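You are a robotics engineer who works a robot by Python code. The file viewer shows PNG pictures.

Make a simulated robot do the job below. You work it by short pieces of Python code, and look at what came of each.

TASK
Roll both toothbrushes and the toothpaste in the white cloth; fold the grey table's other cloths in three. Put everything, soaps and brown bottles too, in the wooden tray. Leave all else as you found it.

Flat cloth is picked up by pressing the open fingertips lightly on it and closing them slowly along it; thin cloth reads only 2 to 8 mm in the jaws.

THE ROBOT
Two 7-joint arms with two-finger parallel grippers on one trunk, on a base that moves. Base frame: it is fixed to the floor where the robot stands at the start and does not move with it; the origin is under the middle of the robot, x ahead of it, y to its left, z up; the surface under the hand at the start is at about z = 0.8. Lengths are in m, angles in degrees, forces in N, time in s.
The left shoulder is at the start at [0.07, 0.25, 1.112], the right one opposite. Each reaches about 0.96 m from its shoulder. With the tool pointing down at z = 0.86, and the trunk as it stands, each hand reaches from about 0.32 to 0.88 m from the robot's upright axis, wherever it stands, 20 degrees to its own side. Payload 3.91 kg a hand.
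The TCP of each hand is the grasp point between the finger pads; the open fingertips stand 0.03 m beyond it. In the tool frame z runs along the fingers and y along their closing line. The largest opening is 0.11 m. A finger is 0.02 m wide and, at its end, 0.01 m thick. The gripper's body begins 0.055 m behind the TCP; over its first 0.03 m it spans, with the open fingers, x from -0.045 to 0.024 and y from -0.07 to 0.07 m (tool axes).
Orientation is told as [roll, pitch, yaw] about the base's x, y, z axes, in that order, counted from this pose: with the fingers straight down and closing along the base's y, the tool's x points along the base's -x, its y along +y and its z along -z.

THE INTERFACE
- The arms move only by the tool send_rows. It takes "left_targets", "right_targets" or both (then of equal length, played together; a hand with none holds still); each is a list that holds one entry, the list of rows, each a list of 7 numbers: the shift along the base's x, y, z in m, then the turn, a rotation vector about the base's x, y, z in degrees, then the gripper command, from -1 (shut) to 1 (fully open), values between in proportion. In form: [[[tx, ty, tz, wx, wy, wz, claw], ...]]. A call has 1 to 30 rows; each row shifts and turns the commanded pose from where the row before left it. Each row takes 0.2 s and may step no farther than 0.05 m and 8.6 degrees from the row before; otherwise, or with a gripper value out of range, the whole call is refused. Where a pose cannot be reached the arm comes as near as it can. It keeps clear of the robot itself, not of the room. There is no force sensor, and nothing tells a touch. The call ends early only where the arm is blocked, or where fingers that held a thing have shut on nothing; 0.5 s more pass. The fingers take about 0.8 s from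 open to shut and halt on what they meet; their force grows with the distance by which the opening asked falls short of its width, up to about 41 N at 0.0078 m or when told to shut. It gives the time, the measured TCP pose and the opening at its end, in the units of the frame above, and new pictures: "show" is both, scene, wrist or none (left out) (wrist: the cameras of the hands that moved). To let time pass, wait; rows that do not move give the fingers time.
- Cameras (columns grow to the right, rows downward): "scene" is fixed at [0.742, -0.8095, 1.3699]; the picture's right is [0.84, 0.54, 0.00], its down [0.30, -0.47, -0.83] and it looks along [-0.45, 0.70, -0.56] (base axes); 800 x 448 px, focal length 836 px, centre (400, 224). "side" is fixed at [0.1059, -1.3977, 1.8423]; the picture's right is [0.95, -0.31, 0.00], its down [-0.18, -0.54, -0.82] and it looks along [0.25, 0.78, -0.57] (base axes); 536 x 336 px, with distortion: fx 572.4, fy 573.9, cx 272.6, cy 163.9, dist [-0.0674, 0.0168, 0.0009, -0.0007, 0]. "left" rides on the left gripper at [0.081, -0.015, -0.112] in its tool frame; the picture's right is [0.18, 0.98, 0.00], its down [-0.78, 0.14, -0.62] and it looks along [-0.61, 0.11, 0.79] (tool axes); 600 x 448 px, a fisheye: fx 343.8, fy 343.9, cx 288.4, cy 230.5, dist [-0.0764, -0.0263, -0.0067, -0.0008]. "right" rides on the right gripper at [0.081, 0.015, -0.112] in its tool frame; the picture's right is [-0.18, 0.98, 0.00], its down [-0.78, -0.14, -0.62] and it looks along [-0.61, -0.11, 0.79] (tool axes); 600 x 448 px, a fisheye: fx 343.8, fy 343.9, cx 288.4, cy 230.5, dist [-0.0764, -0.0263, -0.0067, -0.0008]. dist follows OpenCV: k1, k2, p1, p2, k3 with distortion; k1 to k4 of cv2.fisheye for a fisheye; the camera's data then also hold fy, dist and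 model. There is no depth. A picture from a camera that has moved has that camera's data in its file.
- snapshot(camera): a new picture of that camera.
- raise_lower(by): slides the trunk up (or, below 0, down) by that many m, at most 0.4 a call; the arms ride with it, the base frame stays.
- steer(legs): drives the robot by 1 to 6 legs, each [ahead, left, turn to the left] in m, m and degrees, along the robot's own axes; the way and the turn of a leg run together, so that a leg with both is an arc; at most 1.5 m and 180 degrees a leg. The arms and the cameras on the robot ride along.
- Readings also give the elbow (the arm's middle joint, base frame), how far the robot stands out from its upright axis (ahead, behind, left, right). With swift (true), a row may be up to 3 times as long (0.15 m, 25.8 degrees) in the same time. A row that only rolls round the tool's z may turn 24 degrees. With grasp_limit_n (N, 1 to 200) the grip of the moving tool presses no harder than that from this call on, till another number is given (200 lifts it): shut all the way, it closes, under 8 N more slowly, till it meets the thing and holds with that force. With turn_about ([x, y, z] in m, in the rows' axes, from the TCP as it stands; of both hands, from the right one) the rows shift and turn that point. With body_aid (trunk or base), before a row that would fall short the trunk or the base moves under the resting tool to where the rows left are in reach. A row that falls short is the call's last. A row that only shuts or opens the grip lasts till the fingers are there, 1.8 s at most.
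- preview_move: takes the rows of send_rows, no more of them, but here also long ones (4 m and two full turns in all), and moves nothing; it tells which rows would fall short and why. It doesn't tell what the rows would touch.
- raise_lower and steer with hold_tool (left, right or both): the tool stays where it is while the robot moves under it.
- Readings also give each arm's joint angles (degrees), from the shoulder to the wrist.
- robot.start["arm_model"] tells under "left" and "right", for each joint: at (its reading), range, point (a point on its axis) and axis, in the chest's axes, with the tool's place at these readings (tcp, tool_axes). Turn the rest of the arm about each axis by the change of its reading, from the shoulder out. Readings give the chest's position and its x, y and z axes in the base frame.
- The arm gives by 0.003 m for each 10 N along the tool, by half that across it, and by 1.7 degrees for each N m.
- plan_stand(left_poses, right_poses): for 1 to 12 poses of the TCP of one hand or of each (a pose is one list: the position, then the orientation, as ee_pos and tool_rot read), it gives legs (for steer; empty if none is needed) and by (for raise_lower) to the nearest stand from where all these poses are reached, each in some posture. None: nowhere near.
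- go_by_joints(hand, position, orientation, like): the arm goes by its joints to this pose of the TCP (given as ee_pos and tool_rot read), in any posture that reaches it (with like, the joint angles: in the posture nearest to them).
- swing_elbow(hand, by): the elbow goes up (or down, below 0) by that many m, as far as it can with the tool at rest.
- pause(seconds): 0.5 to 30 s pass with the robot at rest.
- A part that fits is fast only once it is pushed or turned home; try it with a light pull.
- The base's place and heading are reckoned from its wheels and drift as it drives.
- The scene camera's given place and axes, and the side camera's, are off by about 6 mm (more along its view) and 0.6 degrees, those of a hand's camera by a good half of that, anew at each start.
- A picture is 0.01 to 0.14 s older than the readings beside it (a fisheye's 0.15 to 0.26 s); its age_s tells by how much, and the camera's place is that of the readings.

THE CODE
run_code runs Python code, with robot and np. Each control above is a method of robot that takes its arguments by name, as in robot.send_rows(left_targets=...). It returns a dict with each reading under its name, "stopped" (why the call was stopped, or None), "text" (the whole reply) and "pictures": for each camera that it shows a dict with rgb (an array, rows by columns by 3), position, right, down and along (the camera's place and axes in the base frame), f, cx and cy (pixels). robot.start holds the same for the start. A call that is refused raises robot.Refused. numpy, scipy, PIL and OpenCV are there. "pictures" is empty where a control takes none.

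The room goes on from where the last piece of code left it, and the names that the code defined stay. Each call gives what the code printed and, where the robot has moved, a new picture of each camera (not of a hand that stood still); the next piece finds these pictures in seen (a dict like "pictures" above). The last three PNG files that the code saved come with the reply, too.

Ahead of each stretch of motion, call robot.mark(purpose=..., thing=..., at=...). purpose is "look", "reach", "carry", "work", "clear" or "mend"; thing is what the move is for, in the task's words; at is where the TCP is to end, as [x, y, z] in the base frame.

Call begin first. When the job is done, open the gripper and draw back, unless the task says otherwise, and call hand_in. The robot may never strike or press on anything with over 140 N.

Request:
begin()

```text
The code runs in /workdir/runs/start0.
t: 0.0
left_ee_pos: [0.5002, -0.0226, 1.0352]
left_tool_rot: [-0.1, -0.3, 0.0]
left_width: 0.11
left_joint angles: [100.3, 16.6, -84.5, 101.8, -79.0, 95.9, -93.7]
left_elbow: [0.4521, 0.3449, 1.183]
right_ee_pos: [0.3853, -0.5167, 1.0614]
right_tool_rot: [0.4, 0.1, 0.3]
right_width: 0.11
right_joint angles: [-22.6, 85.7, 49.2, 117.6, 99.5, -115.1, 26.9]
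right_elbow: [0.076, -0.65, 1.0931]
trunk travel left (down, up): [-0.547, 0.393]
robot x, y, heading: [0.0027, -0.0013, 0.3]
stands out: [0.55, 0.29, 0.4, 0.72]
chest position: [0.0035, -0.002, 1.1114]
chest axes: [[1.0, 0.0, -0.0031], [0.0, 1.0, 0.0018], [0.0031, -0.0018, 1.0]]
at 0 s; pictures: scene, right, left, side
```

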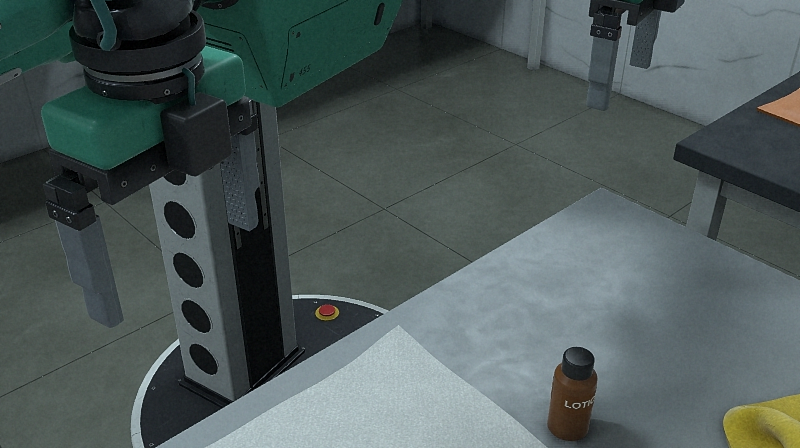

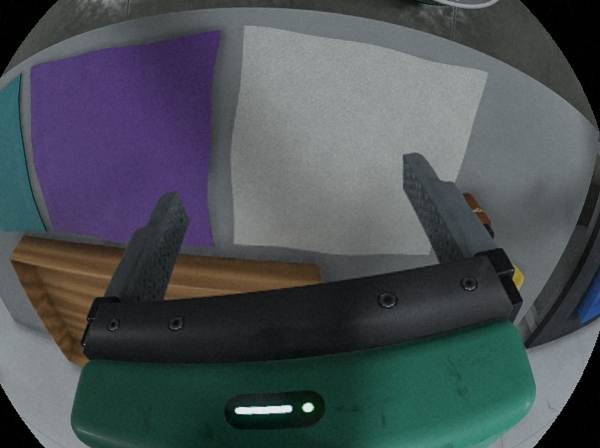

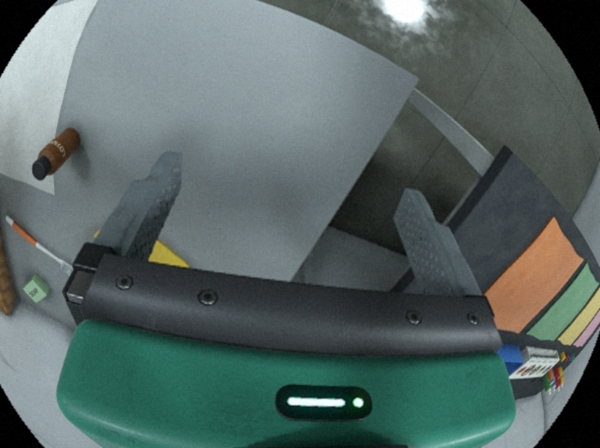

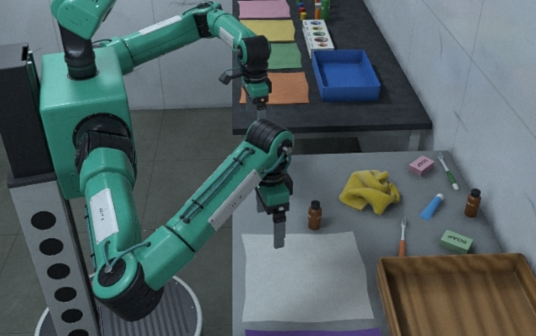

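```python
import cv2, numpy as np
from PIL import Image
print(robot.start.keys())
for k,v in robot.start['pictures'].items():
    print(k,{a:(b if a!='rgb' else b.shape) for a,b in v.items()})
print(robot.start['arm_model'])
def save(name,img,s=2,crop=None):
    if crop: img=img[crop[1]:crop[3],crop[0]:crop[2]]
    Image.fromarray(cv2.resize(np.ascontiguousarray(img),None,fx=s,fy=s,interpolation=cv2.INTER_CUBIC)).save(name)
P=robot.start['pictures']
save('side.png',P['side']['rgb'],5,(220,130,536,336))
save('right.png',P['right']['rgb'],2.5)
save('left.png',P['left']['rgb'],2.5)
```

```text
dict_keys(['stopped', 'text', 't', 'left_ee_pos', 'left_tool_rot', 'left_width', 'left_joint angles', 'left_elbow', 'right_ee_pos', 'right_tool_rot', 'right_width', 'right_joint angles', 'right_elbow', 'trunk travel left (down, up)', 'robot x, y, heading', 'stands out', 'chest position', 'chest axes', 'pictures', 'arm_model'])
scene {'position': array([ 0.742 , -0.8095,  1.3699]), 'right': array([0.8405, 0.5417, 0.    ]), 'down': array([ 0.3038, -0.4713, -0.828 ]), 'along': array([-0.4486,  0.696 , -0.5607]), 'f': 836.0, 'cx': 400.0, 'cy': 224.0, 'age_s': 0.03, 'rgb': (448, 800, 3)}
right {'position': array([ 0.3044, -0.5026,  1.1727]), 'right': array([0.1738, 0.9848, 0.0062]), 'down': array([ 0.7769, -0.1409,  0.6138]), 'along': array([ 0.6052, -0.1019, -0.7895]), 'f': 343.8, 'cx': 288.4, 'cy': 230.5, 'fy': 343.9, 'dist': array([-0.0764, -0.0263, -0.0067, -0.0008]), 'model': 'fisheye', 'age_s': 0.2, 'rgb': (448, 600, 3)}
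left {'position': array([ 0.4187, -0.0368,  1.1477]), 'right': array([-0.1785,  0.9839, -0.0041]), 'down': array([0.7719, 0.1427, 0.6195]), 'along': array([ 0.6102,  0.1074, -0.7849]), 'f': 343.8, 'cx': 288.4, 'cy': 230.5, 'fy': 343.9, 'dist': array([-0.0764, -0.0263, -0.0067, -0.0008]), 'model': 'fisheye', 'age_s': 0.217, 'rgb': (448, 600, 3)}
side {'position': array([ 0.1059, -1.3977,  1.8423]), 'right': array([ 0.9507, -0.3102,  0.    ]), 'down': array([-0.1771, -0.5426, -0.8211]), 'along': array([ 0.2547,  0.7806, -0.5707]), 'f': 572.4, 'cx': 272.6, 'cy': 163.9, 'fy': 573.9, 'dist': array([-0.0674,  0.0168,  0.0009, -0.0007,  0.    ]), 'model': 'radial', 'age_s': 0.04, 'rgb': (336, 536, 3)}
{'left': {'at': [100.32, 16.61, -84.47, 101.82, -78.97, 95.92, -93.71], 'range': [[-66.0, 170.0], [-23.0, 147.0], [-147.0, 147.0], [2.0, 144.0], [-164.0, 164.0], [-115.0, 115.0], [-172.0, 172.0]], 'point': [[0.0665, 0.1764, 0.0002], [0.0665, 0.252, 0.0001], [0.1796, 0.2863, 0.021], [0.4487, 0.3474, 0.0727], [0.4757, 0.2317, 0.0896], [0.4918, -0.0179, 0.1172], [0.4924, -0.0182, 0.0622]], 'axis': [[0.0, -1.0, 0.0018], [-0.1821, 0.0018, 0.9833], [-0.9422, -0.2862, -0.174], [0.2084, -0.0941, -0.9735], [-0.0636, 0.992, -0.1095], [0.9978, 0.0652, 0.0108], [-0.0112, 0.0056, 0.9999]], 'slides': [False, False, False, False, False, False, False], 'tcp': [0.4939, -0.019, -0.0728], 'tool_axes': [[-0.9999, -0.0005, -0.0112], [-0.0005, 1.0, -0.0056], [0.0112, -0.0056, -0.9999]]}, 'right': {'at': [-22.6, 85.66, 49.21, 117.62, 99.51, -115.11, 26.94], 'range': [[-66.0, 170.0], [-23.0, 147.0], [-147.0, 147.0], [2.0, 144.0], [-164.0, 164.0], [-115.0, 115.0], [-172.0, 172.0]], 'point': [[0.0665, -0.1724, 0.0008], [0.0665, -0.248, 0.001], [0.0631, -0.3677, -0.0072], [0.0728, -0.648, -0.0173], [0.1757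, -0.6174, 0.0365], [0.3779, -0.5137, 0.1444], [0.3782, -0.5135, 0.0894]], 'axis': [[0.0, -1.0, 0.0018], [-0.9244, 0.0007, 0.3814], [-0.0289, -0.9973, -0.0682], [-0.4513, -0.0478, 0.8911], [0.8037, 0.4122, 0.4292], [0.4571, -0.8894, -0.0017], [0.004, 0.0039, -1.0]], 'slides': [False, False, False, False, False, False, False], 'tcp': [0.3787, -0.513, -0.0456], 'tool_axes': [[-1.0, -0.0046, -0.004], [-0.0046, 1.0, 0.0039], [0.004, 0.0039, -1.0]]}}
at 0 s; pictures: side.png, right.png, left.png
```

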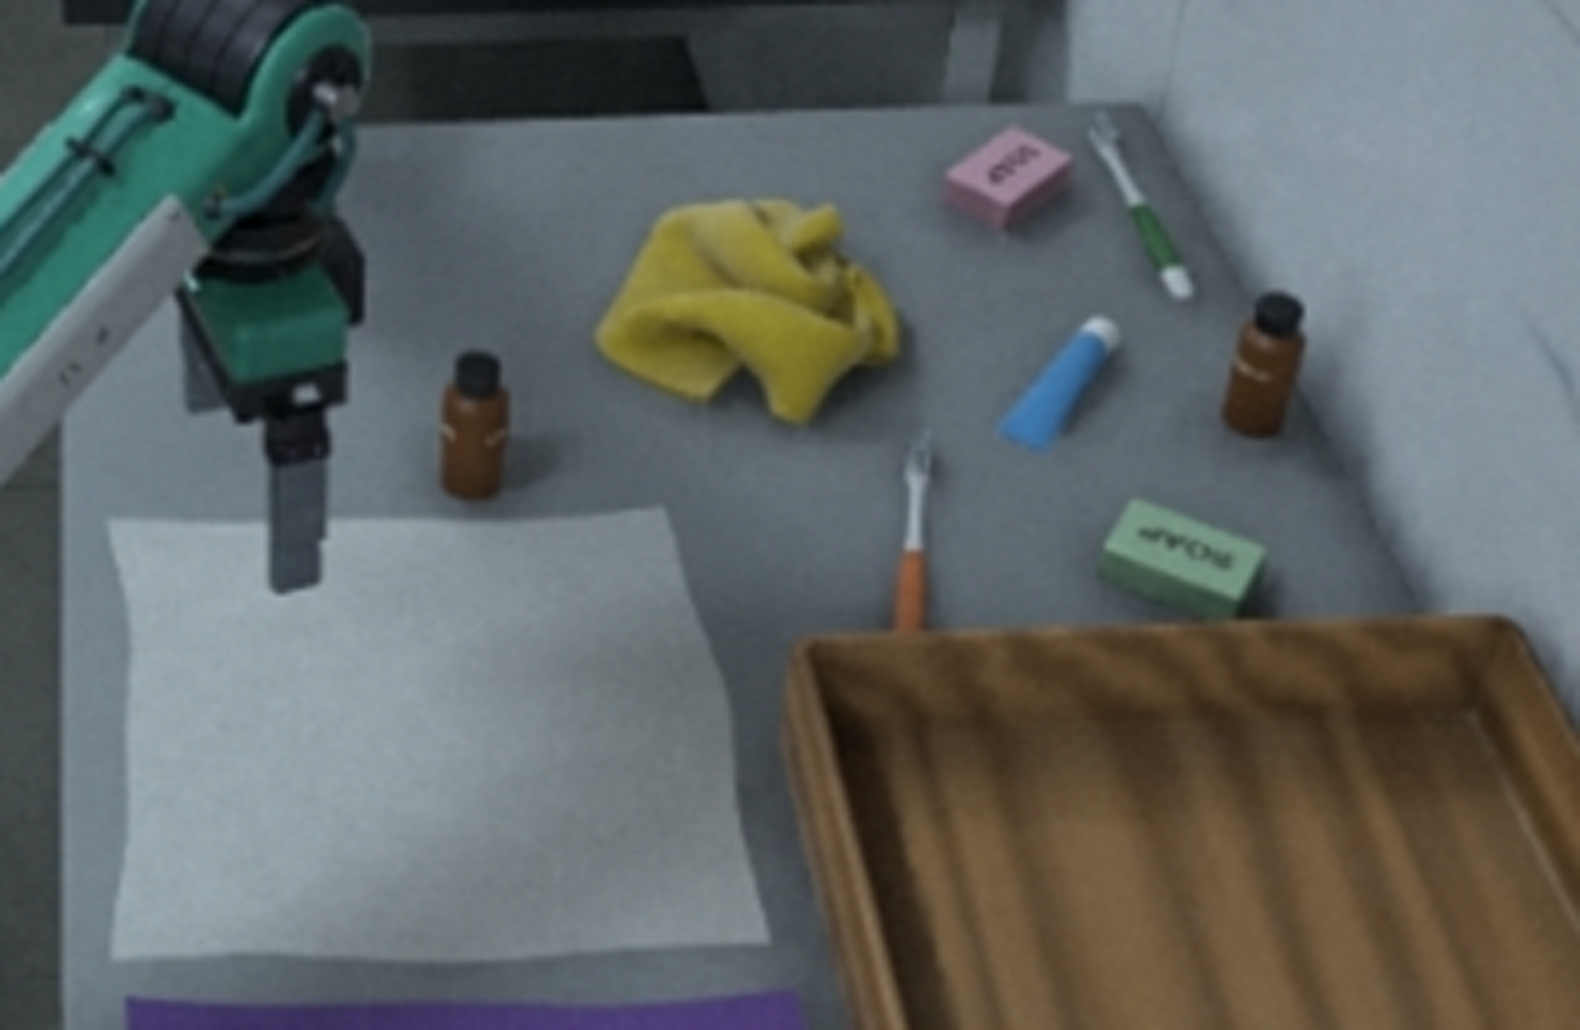

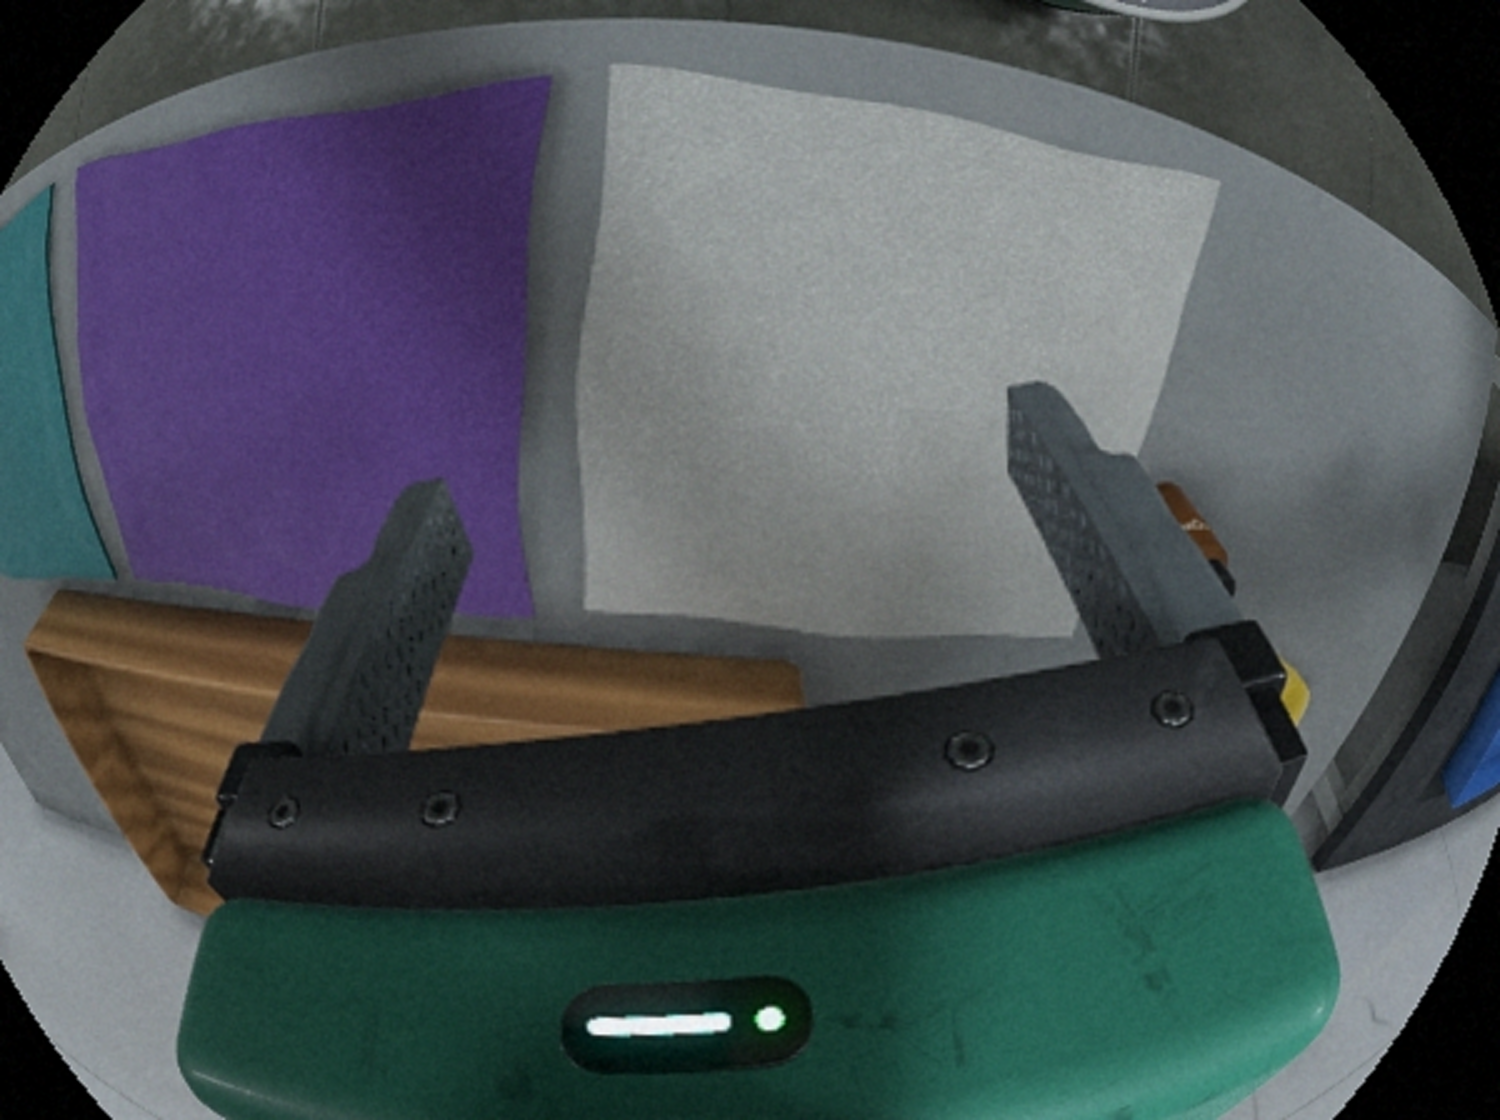

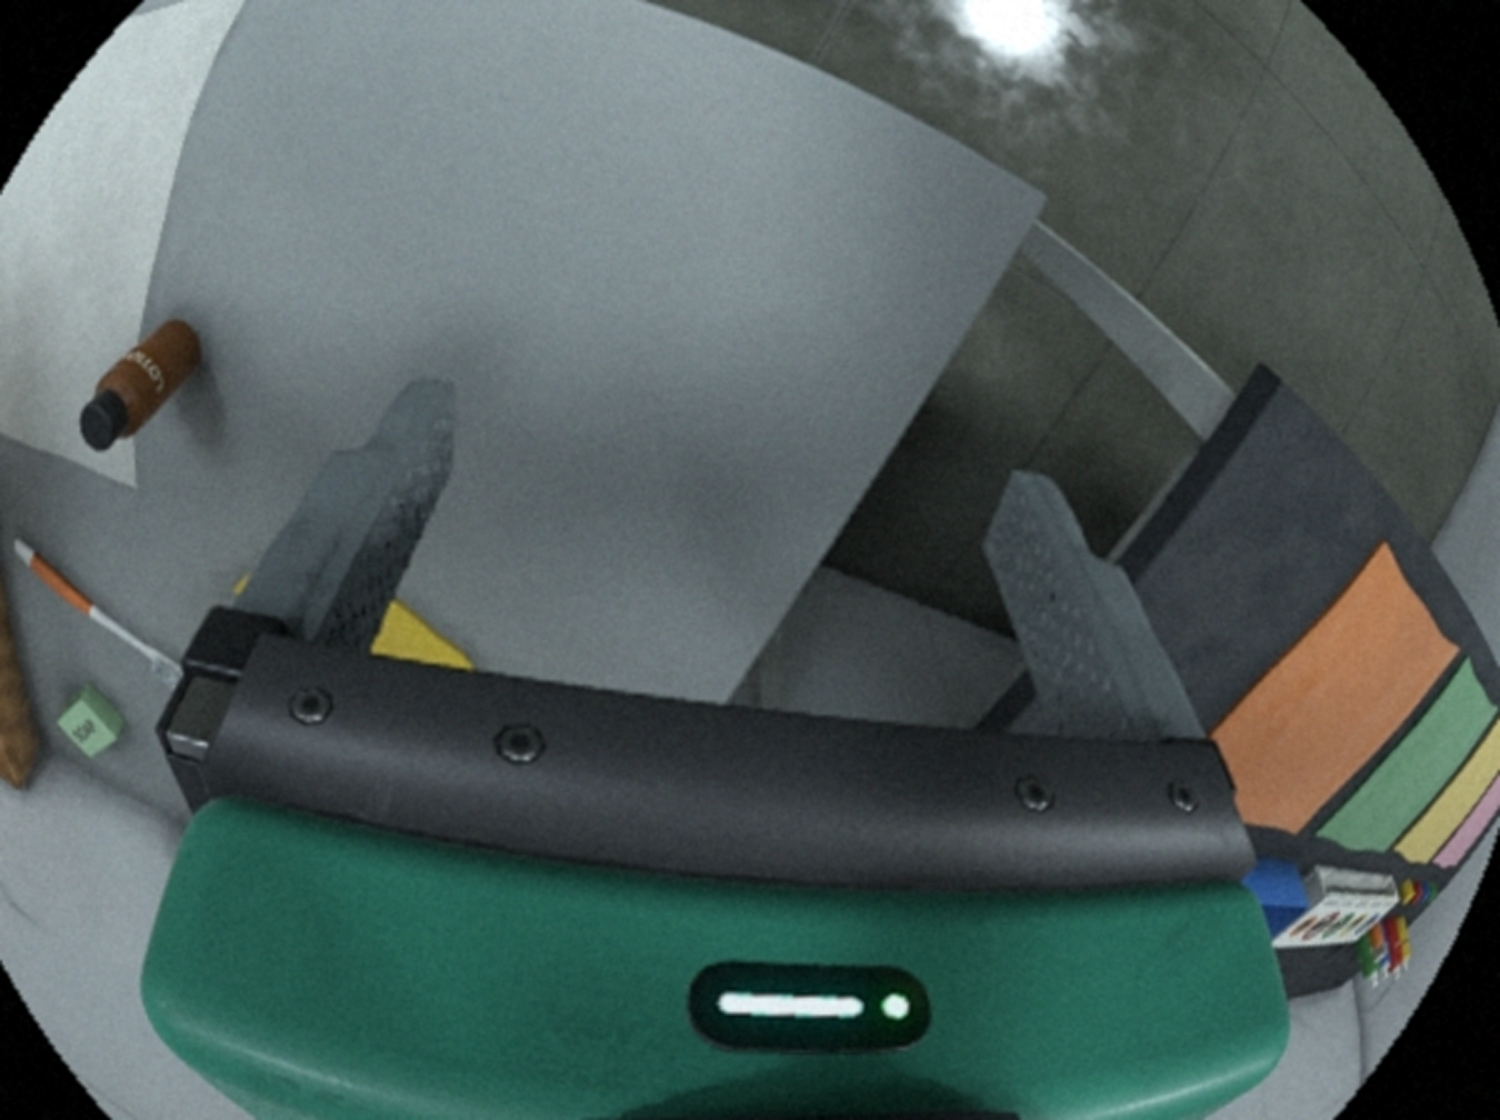

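```python
from scipy.spatial.transform import Rotation as Rot
def camK(c):
    return np.array([[c['f'],0,c['cx']],[0,c.get('fy',c['f']),c['cy']],[0,0,1.]])
def camR(c):
    R=np.array([c['right'],c['down'],c['along']],float)
    U,S,Vt=np.linalg.svd(R); return U@Vt
def proj(c,X):
    X=np.atleast_2d(np.asarray(X,float)); Y=(X-c['position'])@camR(c).T
    fx=c['f'];fy=c.get('fy',fx)
    m=c.get('model')
    if m=='fisheye':
        r=np.hypot(Y[:,0],Y[:,1])+1e-12; th=np.arctan2(r,Y[:,2]); k=c['dist']
        td=th*(1+k[0]*th**2+k[1]*th**4+k[2]*th**6+k[3]*th**8)
        u=fx*td*Y[:,0]/r+c['cx']; v=fy*td*Y[:,1]/r+c['cy']
        bad=th>1.25
    else:
        x=Y[:,0]/Y[:,2];y=Y[:,1]/Y[:,2]; bad=Y[:,2]<=0
        if m=='radial':
            k1,k2,p1,p2,k3=c['dist'];r2=x*x+y*y;d=1+k1*r2+k2*r2**2+k3*r2**3
            bad|=r2>1.2
            x,y=x*d+2*p1*x*y+p2*(r2+2*x*x),y*d+p1*(r2+2*y*y)+2*p2*x*y
        u=fx*x+c['cx'];v=fy*y+c['cy']
    u=np.where(bad,-1e4,u);v=np.where(bad,-1e4,v)
    return np.stack([u,v],1)
def ray(c,uv):
    u,v=uv; fx=c['f'];fy=c.get('fy',fx); m=c.get('model')
    x=(u-c['cx'])/fx;y=(v-c['cy'])/fy
    if m=='fisheye':
        td=np.hypot(x,y)+1e-12;k=c['dist']
        ths=np.linspace(0,1.3,2000); tds=ths*(1+k[0]*ths**2+k[1]*ths**4+k[2]*ths**6+k[3]*ths**8)
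        th=np.interp(td,tds,ths)
        d=np.array([np.sin(th)*x/td,np.sin(th)*y/td,np.cos(th)])
    elif m=='radial':
        p=cv2.undistortPoints(np.array([[[u,v]]],float),camK(c),np.array(c['dist']))[0,0]
        d=np.array([p[0],p[1],1.])
    else: d=np.array([x,y,1.])
    d=camR(c).T@d; return d/np.linalg.norm(d)
def onz(c,uv,z):
    d=ray(c,uv);p=c['position'];return p+d*(z-p[2])/d[2]
def tri(*obs):
    A=np.zeros((3,3));b=np.zeros(3)
    for c,uv in obs:
        d=ray(c,uv);M=np.eye(3)-np.outer(d,d);A+=M;b+=M@c['position']
    X=np.linalg.solve(A,b)
    res=[np.linalg.norm(np.cross(X-c['position'],ray(c,uv))) for c,uv in obs]
    return X.round(4),np.round(res,4)
def ortho(c,xr,yr,z,res=0.001,grid=0.05,name=None):
    # picture up = +x, picture left = +y
    xs=np.arange(xr[1],xr[0],-res);ys=np.arange(yr[1],yr[0],-res)
    Xg,Yg=np.meshgrid(xs,ys,indexing='ij')
    uv=proj(c,np.stack([Xg.ravel(),Yg.ravel(),np.full(Xg.size,z)],1))
    im=cv2.remap(c['rgb'],uv[:,0].reshape(Xg.shape).astype(np.float32),uv[:,1].reshape(Xg.shape).astype(np.float32),cv2.INTER_CUBIC)
    if grid:
        ov=im.copy()
        for x in np.arange(np.ceil(xr[0]/grid)*grid,xr[1],grid):
            r=int(round((xr[1]-x)/res));cv2.line(ov,(0,r),(im.shape[1],r),(255,255,0),1)
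        for y in np.arange(np.ceil(yr[0]/grid)*grid,yr[1],grid):
            q=int(round((yr[1]-y)/res));cv2.line(ov,(q,0),(q,im.shape[0]),(255,255,0),1)
        im=cv2.addWeighted(ov,0.25,im,0.75,0)
        for x in np.arange(np.ceil(xr[0]/grid)*grid,xr[1],grid):
            r=int(round((xr[1]-x)/res));cv2.putText(im,'%.2f'%x,(2,r-2),0,0.4,(255,255,0),1)
        for y in np.arange(np.ceil(yr[0]/grid)*grid,yr[1],grid):
            q=int(round((yr[1]-y)/res));cv2.putText(im,'%.2f'%y,(q+2,12),0,0.4,(255,255,0),1)
    if name: Image.fromarray(im).save(name)
    return im
S=P['side'];SC=P['scene'];R_=P['right'];L_=P['left']
sd=lambda u,v:(220+(u+.5)/5-.5,130+(v+.5)/5-.5)
h=lambda u,v:((u+.5)/2.5-.5,(v+.5)/2.5-.5)
print('white near-left',tri((S,sd(108,519)),(SC,(399,325)),(R_,h(1219,182))))
print('white near-right',tri((S,sd(112,960)),(R_,h(610,65))))
print('white far-right',tri((S,sd(769,943)),(R_,h(585,609))))
print('white far-left',tri((S,sd(665,508)),(R_,h(1073,636)),(L_,h(136,487))))
print('purple near-left',tri((S,sd(126,996)),(R_,h(552,76))))
print('purple far-left',tri((S,sd(799,991)),(R_,h(533,617))))
print('table corner',tri((SC,(601,187)),(L_,h(1047,197))))
print('bottle top',tri((SC,(579,356)),(L_,h(98,424)),(S,sd(478,362))))
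ortho(S,(0.2,1.1),(-0.9,0.3),0.8,name='o1.png')
ortho(R_,(0.2,1.1),(-1.4,0.1),0.8,name='o2.png')
```

```text
white near-left (array([ 0.387 , -0.2613,  0.8017]), array([0.0001, 0.0006, 0.0006]))
white near-right (array([ 0.31  , -0.5496,  0.7977]), array([0.0013, 0.0013]))
white far-right (array([ 0.602 , -0.6332,  0.7954]), array([0.0005, 0.0005]))
white far-left (array([ 0.6798, -0.3431,  0.8005]), array([0.0022, 0.0042, 0.0042]))
purple near-left (array([ 0.3092, -0.5745,  0.8017]), array([0.0007, 0.0007]))
purple far-left (array([ 0.6012, -0.6647,  0.7978]), array([0.0001, 0.0001]))
table corner (array([0.4593, 0.111 , 0.8003]), array([0.0002, 0.0002]))
bottle top (array([ 0.5873, -0.2917,  0.8844]), array([0.0002, 0.0008, 0.0007]))
at 0 s; pictures: o1.png, o2.png
```

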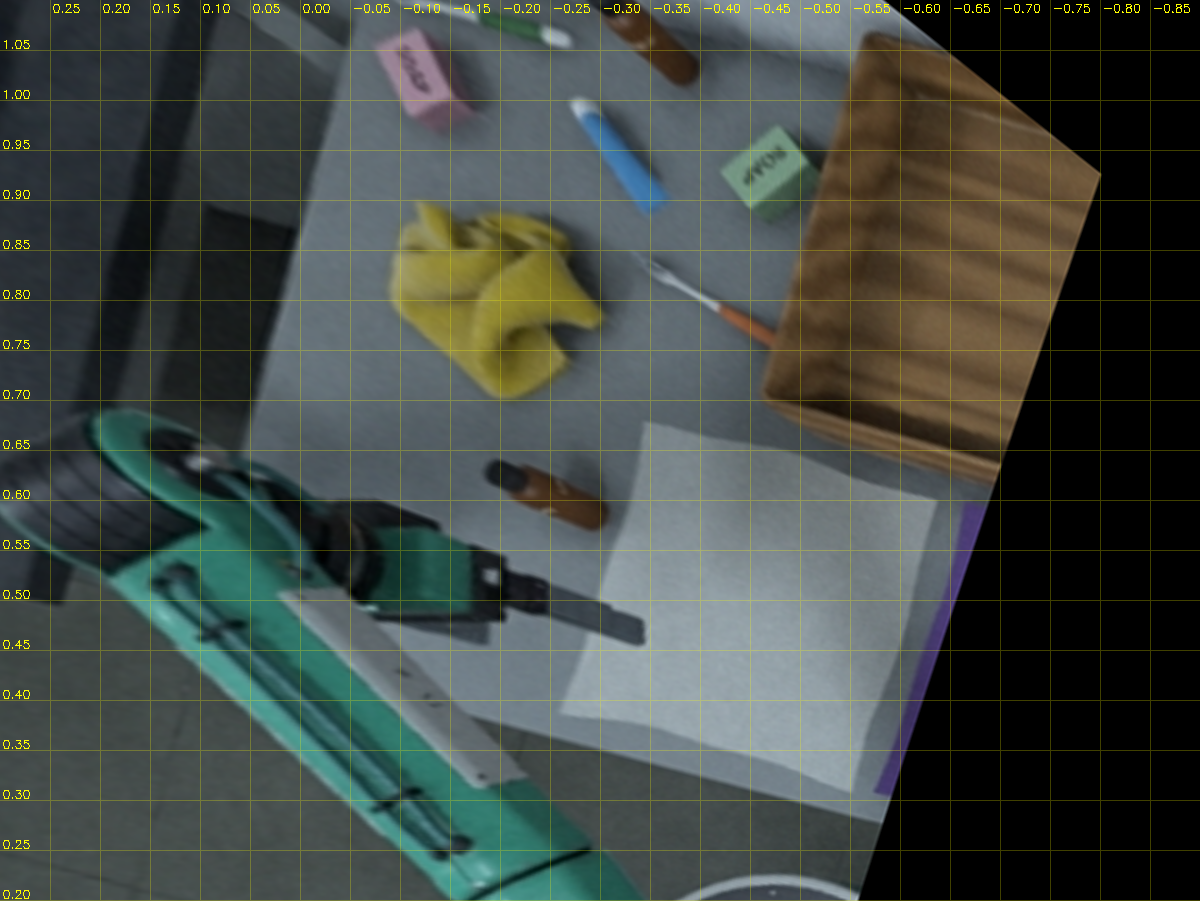

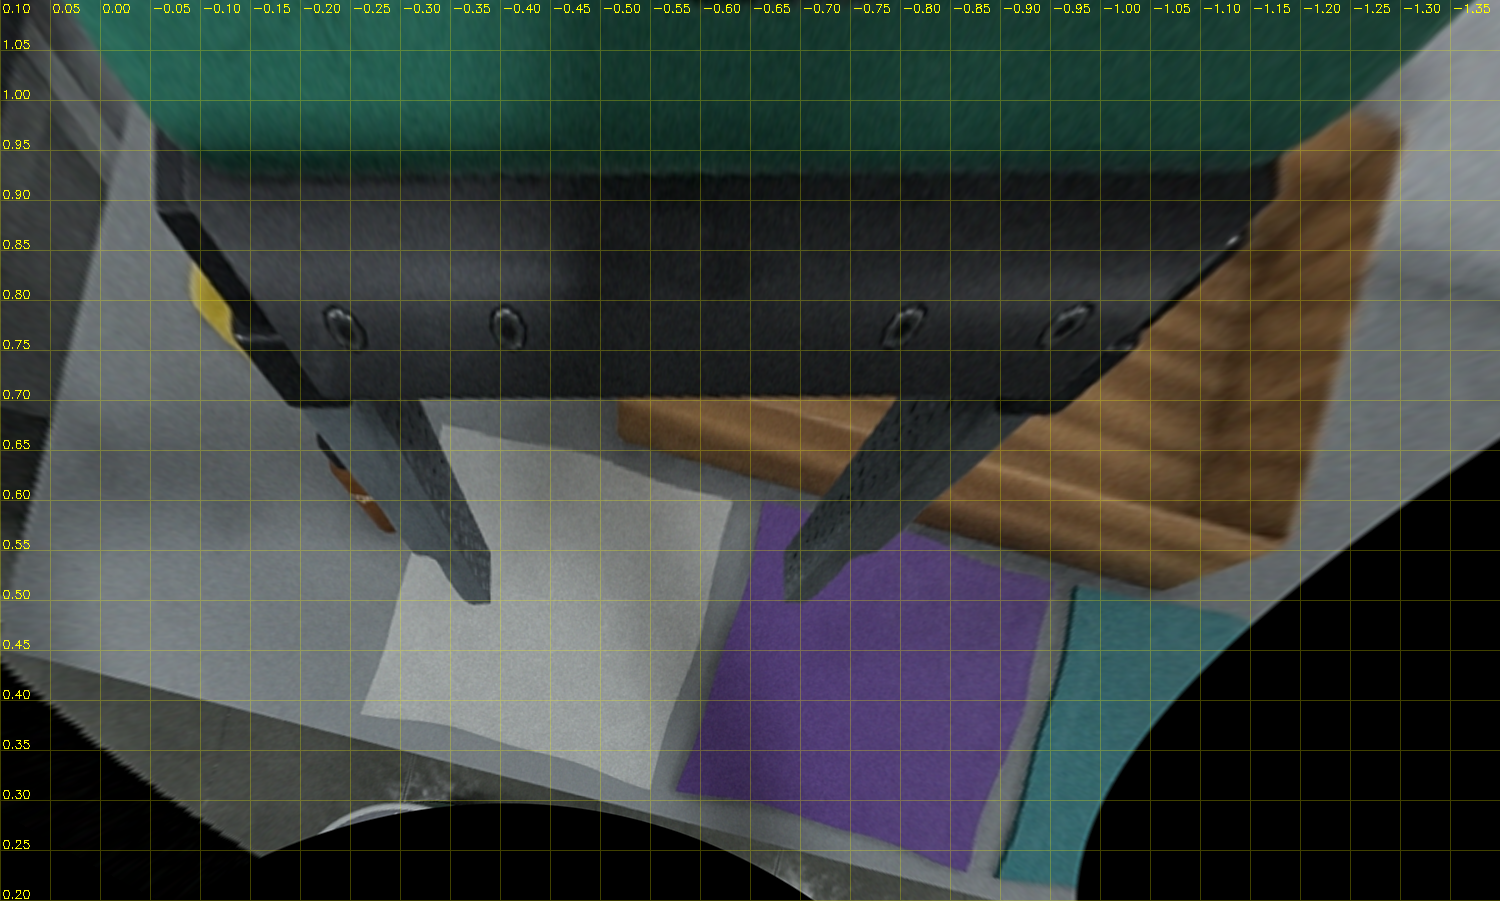

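```python
e1=onz(SC,(601,187),0.8); e2=onz(R_,h(700,20),0.8); e3=onz(S,sd(60,1000),0.8); e4=onz(R_,h(100,135),0.8);e5=onz(S,sd(63,420),0.8)
print(e1,e2,e3,e4,e5)
pts=np.array([e1,e2,e3,e4,e5]); pf=np.polyfit(pts[:,1],pts[:,0],1); print(pf,np.degrees(np.arctan(pf[0])))
TH=-np.arctan(pf[0]); RT=Rot.from_euler('z',TH).as_matrix()
def B(p): return RT@np.asarray(p,float)   # table -> base
def T(p): return (RT.T@np.asarray(p,float))
def camT(c):
    d=dict(c)
    for k in ['position','right','down','along']: d[k]=RT.T@np.asarray(c[k])
    return d
St,SCt,Rt,Lt=[camT(c) for c in (S,SC,R_,L_)]
ortho(St,(0.35,1.25),(-0.7,0.3),0.8,res=0.0008,name='o1.png')
ortho(Rt,(0.3,1.3),(-1.3,0.3),0.8,name='o2.png')
for n,p in dict(farcorner=(1140,104),faredge=(1415,600),leftedge=(400,124)).items(): print(n,onz(St,sd(*p),0.8).round(3))
print('tray rim NL',tri((St,sd(797,645)),(Rt,h(797,668))))
print('tray rim FL',tri((St,sd(1512,622)),(Lt,h(20,785))))
print('green soap top corners',[onz(St,sd(*p),0.828).round(3) for p in [(1137,501),(1266,548),(1237,600),(1102,549)]])
print(tri((St,sd(1185,550)),(Lt,h(86,728))))
print('orange brush',tri((St,sd(913,549)),(Lt,h(92,611))),onz(Lt,h(17,541),0.806),onz(St,sd(922,440),0.812))
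save('side.png',S['rgb'],3)
```

```text
[0.45933855 0.11168864 0.8       ] [ 0.29771369 -0.50833787  0.8       ] [ 0.27973738 -0.56607813  0.8       ] [ 0.21906104 -0.83902201  0.8       ] [ 0.38557558 -0.17089828  0.8       ]
[0.25540947 0.42905183] 14.327578259929814
farcorner [1.132 0.209 0.8  ]
faredge [ 1.13  -0.268  0.8  ]
leftedge [0.638 0.217 0.8  ]
tray rim NL (array([ 0.7664, -0.3321,  0.8333]), array([0.0194, 0.0194]))
tray rim FL (array([ 1.1315, -0.3513,  0.8664]), array([0.0026, 0.0026]))
green soap top corners [array([ 0.99 , -0.21 ,  0.828]), array([ 1.047, -0.252,  0.828]), array([ 1.018, -0.289,  0.828]), array([ 0.96 , -0.246,  0.828])]
(array([ 1.0104, -0.2399,  0.8223]), array([0.0036, 0.0036]))
orange brush (array([ 0.8709, -0.2146,  0.8078]), array([0.0026, 0.0026])) [ 0.84739351 -0.30578303  0.806     ] [ 0.89408651 -0.13399372  0.812     ]
at 0 s; pictures: o1.png, o2.png, side.png
```

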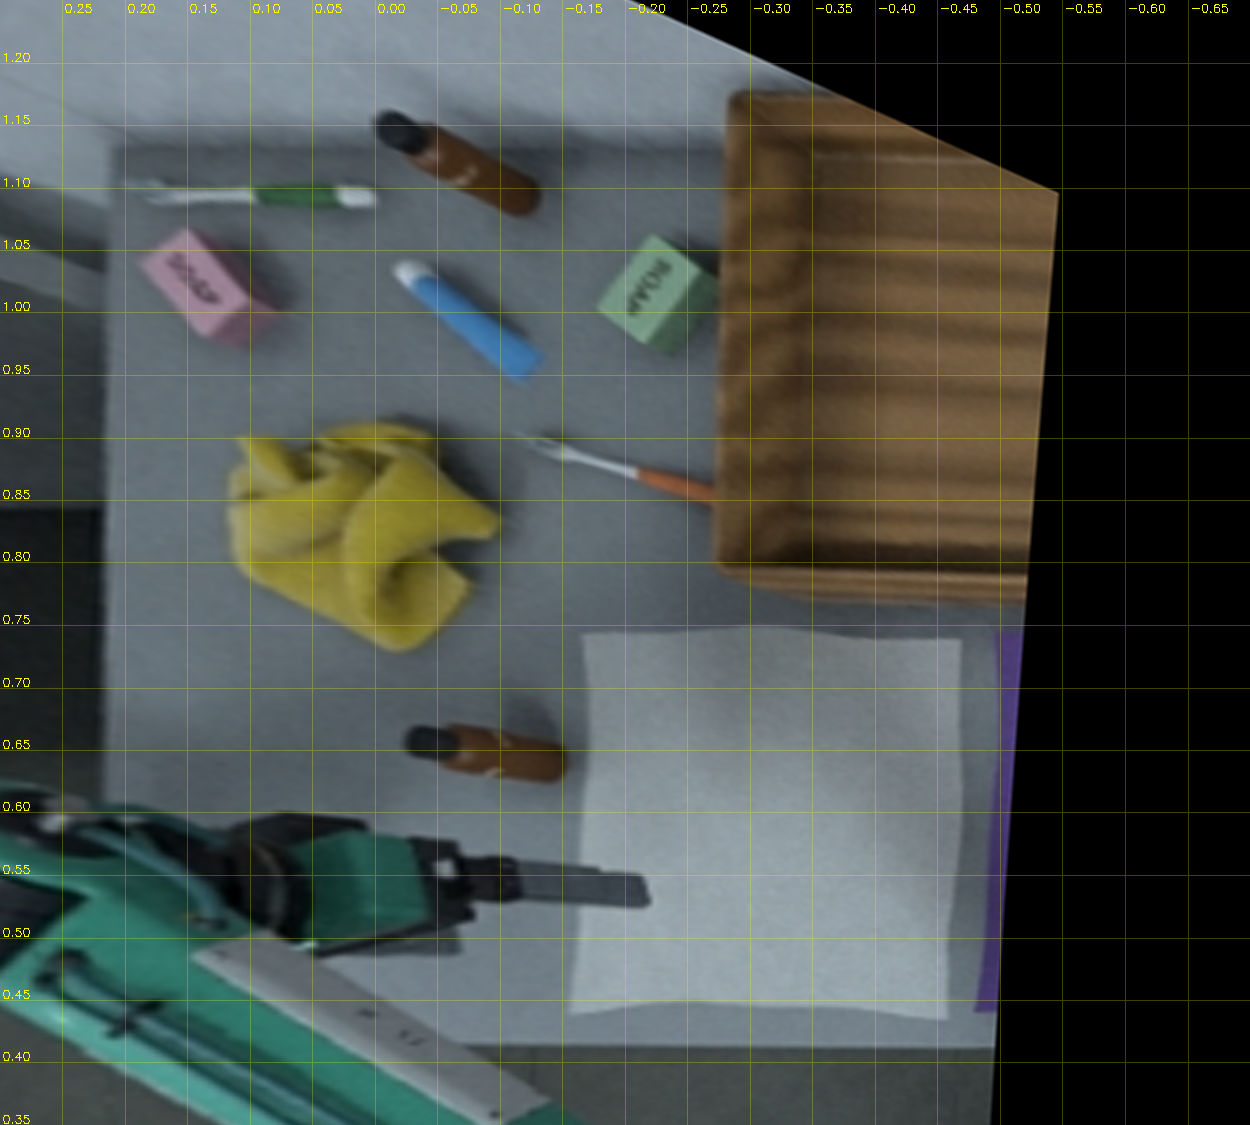

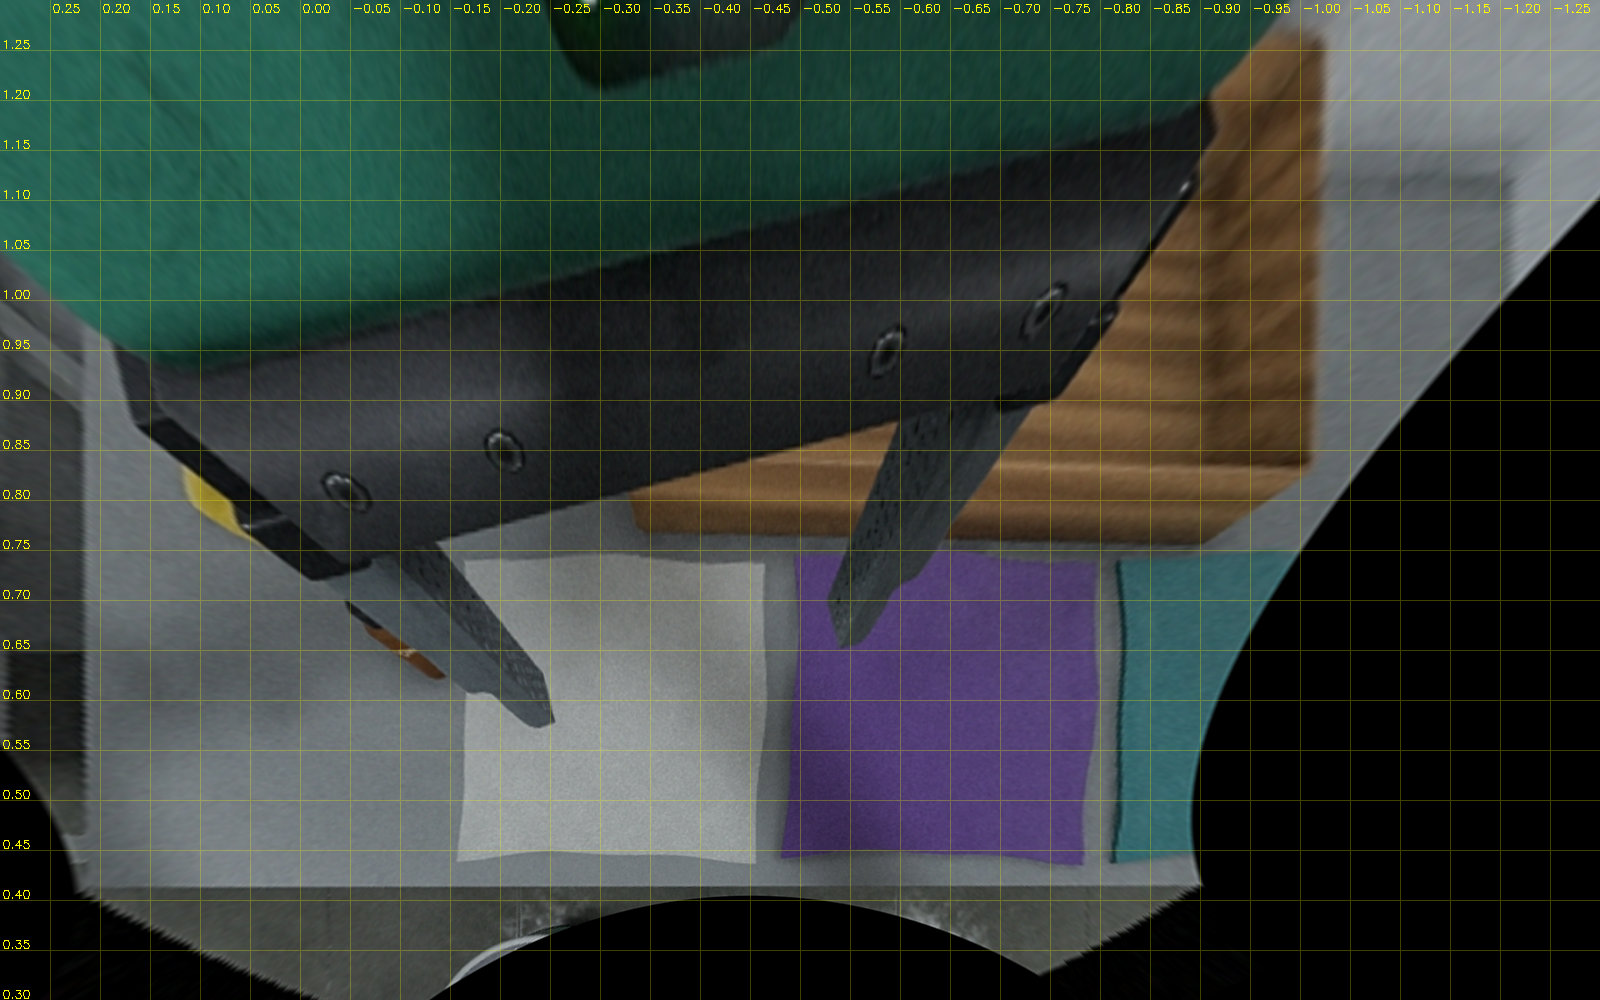

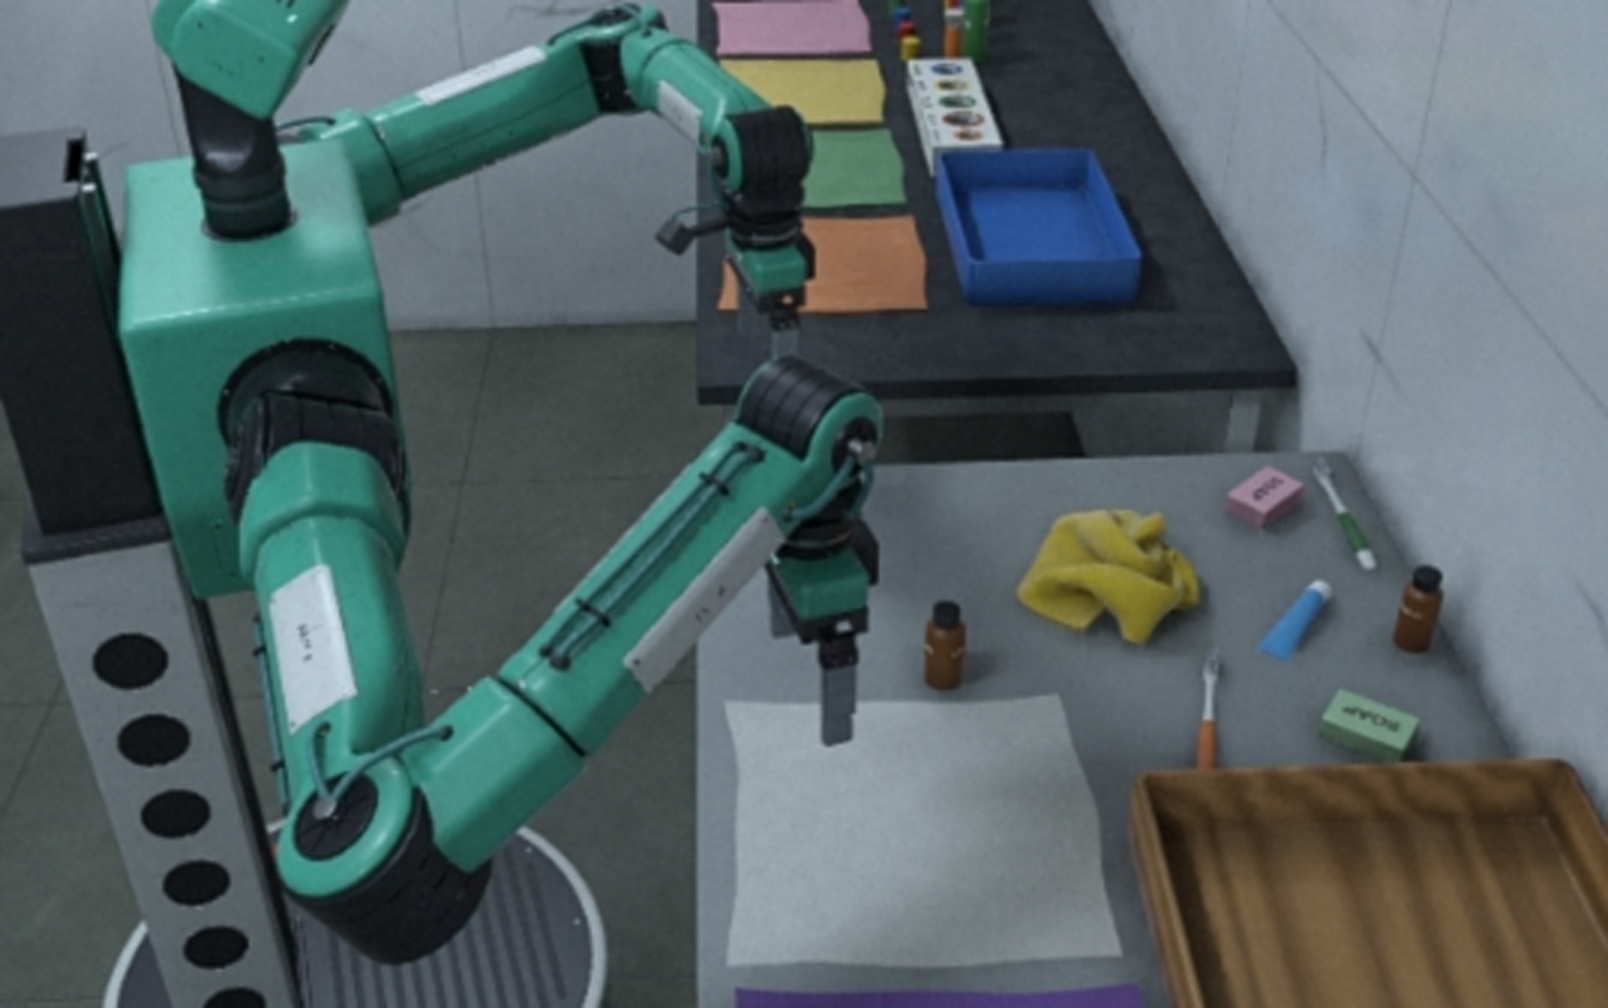

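```python
def ony(c,uv,y):
    d=ray(c,uv);p=c['position'];return p+d*(y-p[1])/d[1]
s3=lambda u,v:((u+.5)/3-.5,(v+.5)/3-.5)
for y in (-0.13,-0.16):
    print(y,[ony(S,s3(*p),y).round(3) for p in [(380,300),(125,325),(195,598),(410,520)]],ony(SC,(275,107),y).round(3),ony(SC,(388,38),-y).round(3))
R0=np.diag([-1.,1,-1])
def ori(r=0,p=0,y=0): return Rot.from_euler('xyz',[r,p,y],degrees=True).as_matrix()@R0
def rpy(R): return Rot.from_matrix(R@R0.T).as_euler('xyz',degrees=True)
AM=robot.start['arm_model']
def fk(hand,q):
    m=AM[hand];R=np.eye(3);t=np.zeros(3);pts=[];axs=[]
    for i in range(7):
        a=np.array(m['axis'][i]);a=a/np.linalg.norm(a);p=np.array(m['point'][i])
        pts.append(R@p+t);axs.append(R@a)
        Ri=Rot.from_rotvec(a*np.radians(q[i]-m['at'][i])).as_matrix()
        t=R@(p-Ri@p)+t;R=R@Ri
    return R@np.array(m['tcp'])+t,R@np.array(m['tool_axes']).T,np.array(pts),np.array(axs)
from scipy.optimize import least_squares
def ik(hand,p,R,q0,w=0.002):
    rg=np.array(AM[hand]['range']);q0=np.clip(q0,rg[:,0]+2.01,rg[:,1]-2.01)
    def f(q):
        pp,RR,_,_=fk(hand,q)
        return np.r_[(pp-p)*100,Rot.from_matrix(RR@R.T).as_rotvec()*20,(q-q0)*w]
    s=least_squares(f,q0,bounds=(rg[:,0]+2,rg[:,1]-2),max_nfev=40)
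    return s.x,np.linalg.norm(s.fun[:3])/100,np.degrees(np.linalg.norm(s.fun[3:6])/20)
print(fk('left',AM['left']['at'])[:2])
def poseB(p,R): return list(B(p))+list(rpy(RT@R))
lp=[poseB((1.085,0.07,0.825),ori(0,-25,0)@R0.T@ori(0,0,-90)),poseB((0.99,-0.08,0.83),ori(0,0,-40)),poseB((0.66,-0.31,0.84),ori(0,0,-90))]
rp=[poseB((0.865,-0.24,0.83),ori(0,0,75)),poseB((0.66,-0.31,0.84),ori(0,0,90))]
r=robot.plan_stand(left_poses=lp,right_poses=rp);print(r['text'] if r else r)
save('a.png',S['rgb'],10,(400,140,500,230))
save('b.png',R_['rgb'],6,(0,50,110,300))
```

```text
-0.13 [array([ 0.148, -0.13 ,  1.184]), array([-0.047, -0.13 ,  1.196]), array([-0.048, -0.13 ,  0.927]), array([ 0.143, -0.13 ,  0.968])] [ 0.127 -0.13   0.926] [0.116 0.13  0.924]
-0.16 [array([ 0.147, -0.16 ,  1.2  ]), array([-0.044, -0.16 ,  1.211]), array([-0.044, -0.16 ,  0.949]), array([ 0.142, -0.16 ,  0.988])] [ 0.154 -0.16   0.946] [0.096 0.16  0.91 ]
(array([ 0.4939, -0.019 , -0.0728]), array([[-9.999e-01, -5.000e-04,  1.120e-02],
       [-5.000e-04,  1.000e+00, -5.600e-03],
       [-1.120e-02, -5.600e-03, -9.999e-01]]))
legs: [[0.3, -0.3, 0.0], [0.0, 0.0, -15.0]]
by: 0.1
at 0 s; pictures: scene, side, a.png, b.png
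```

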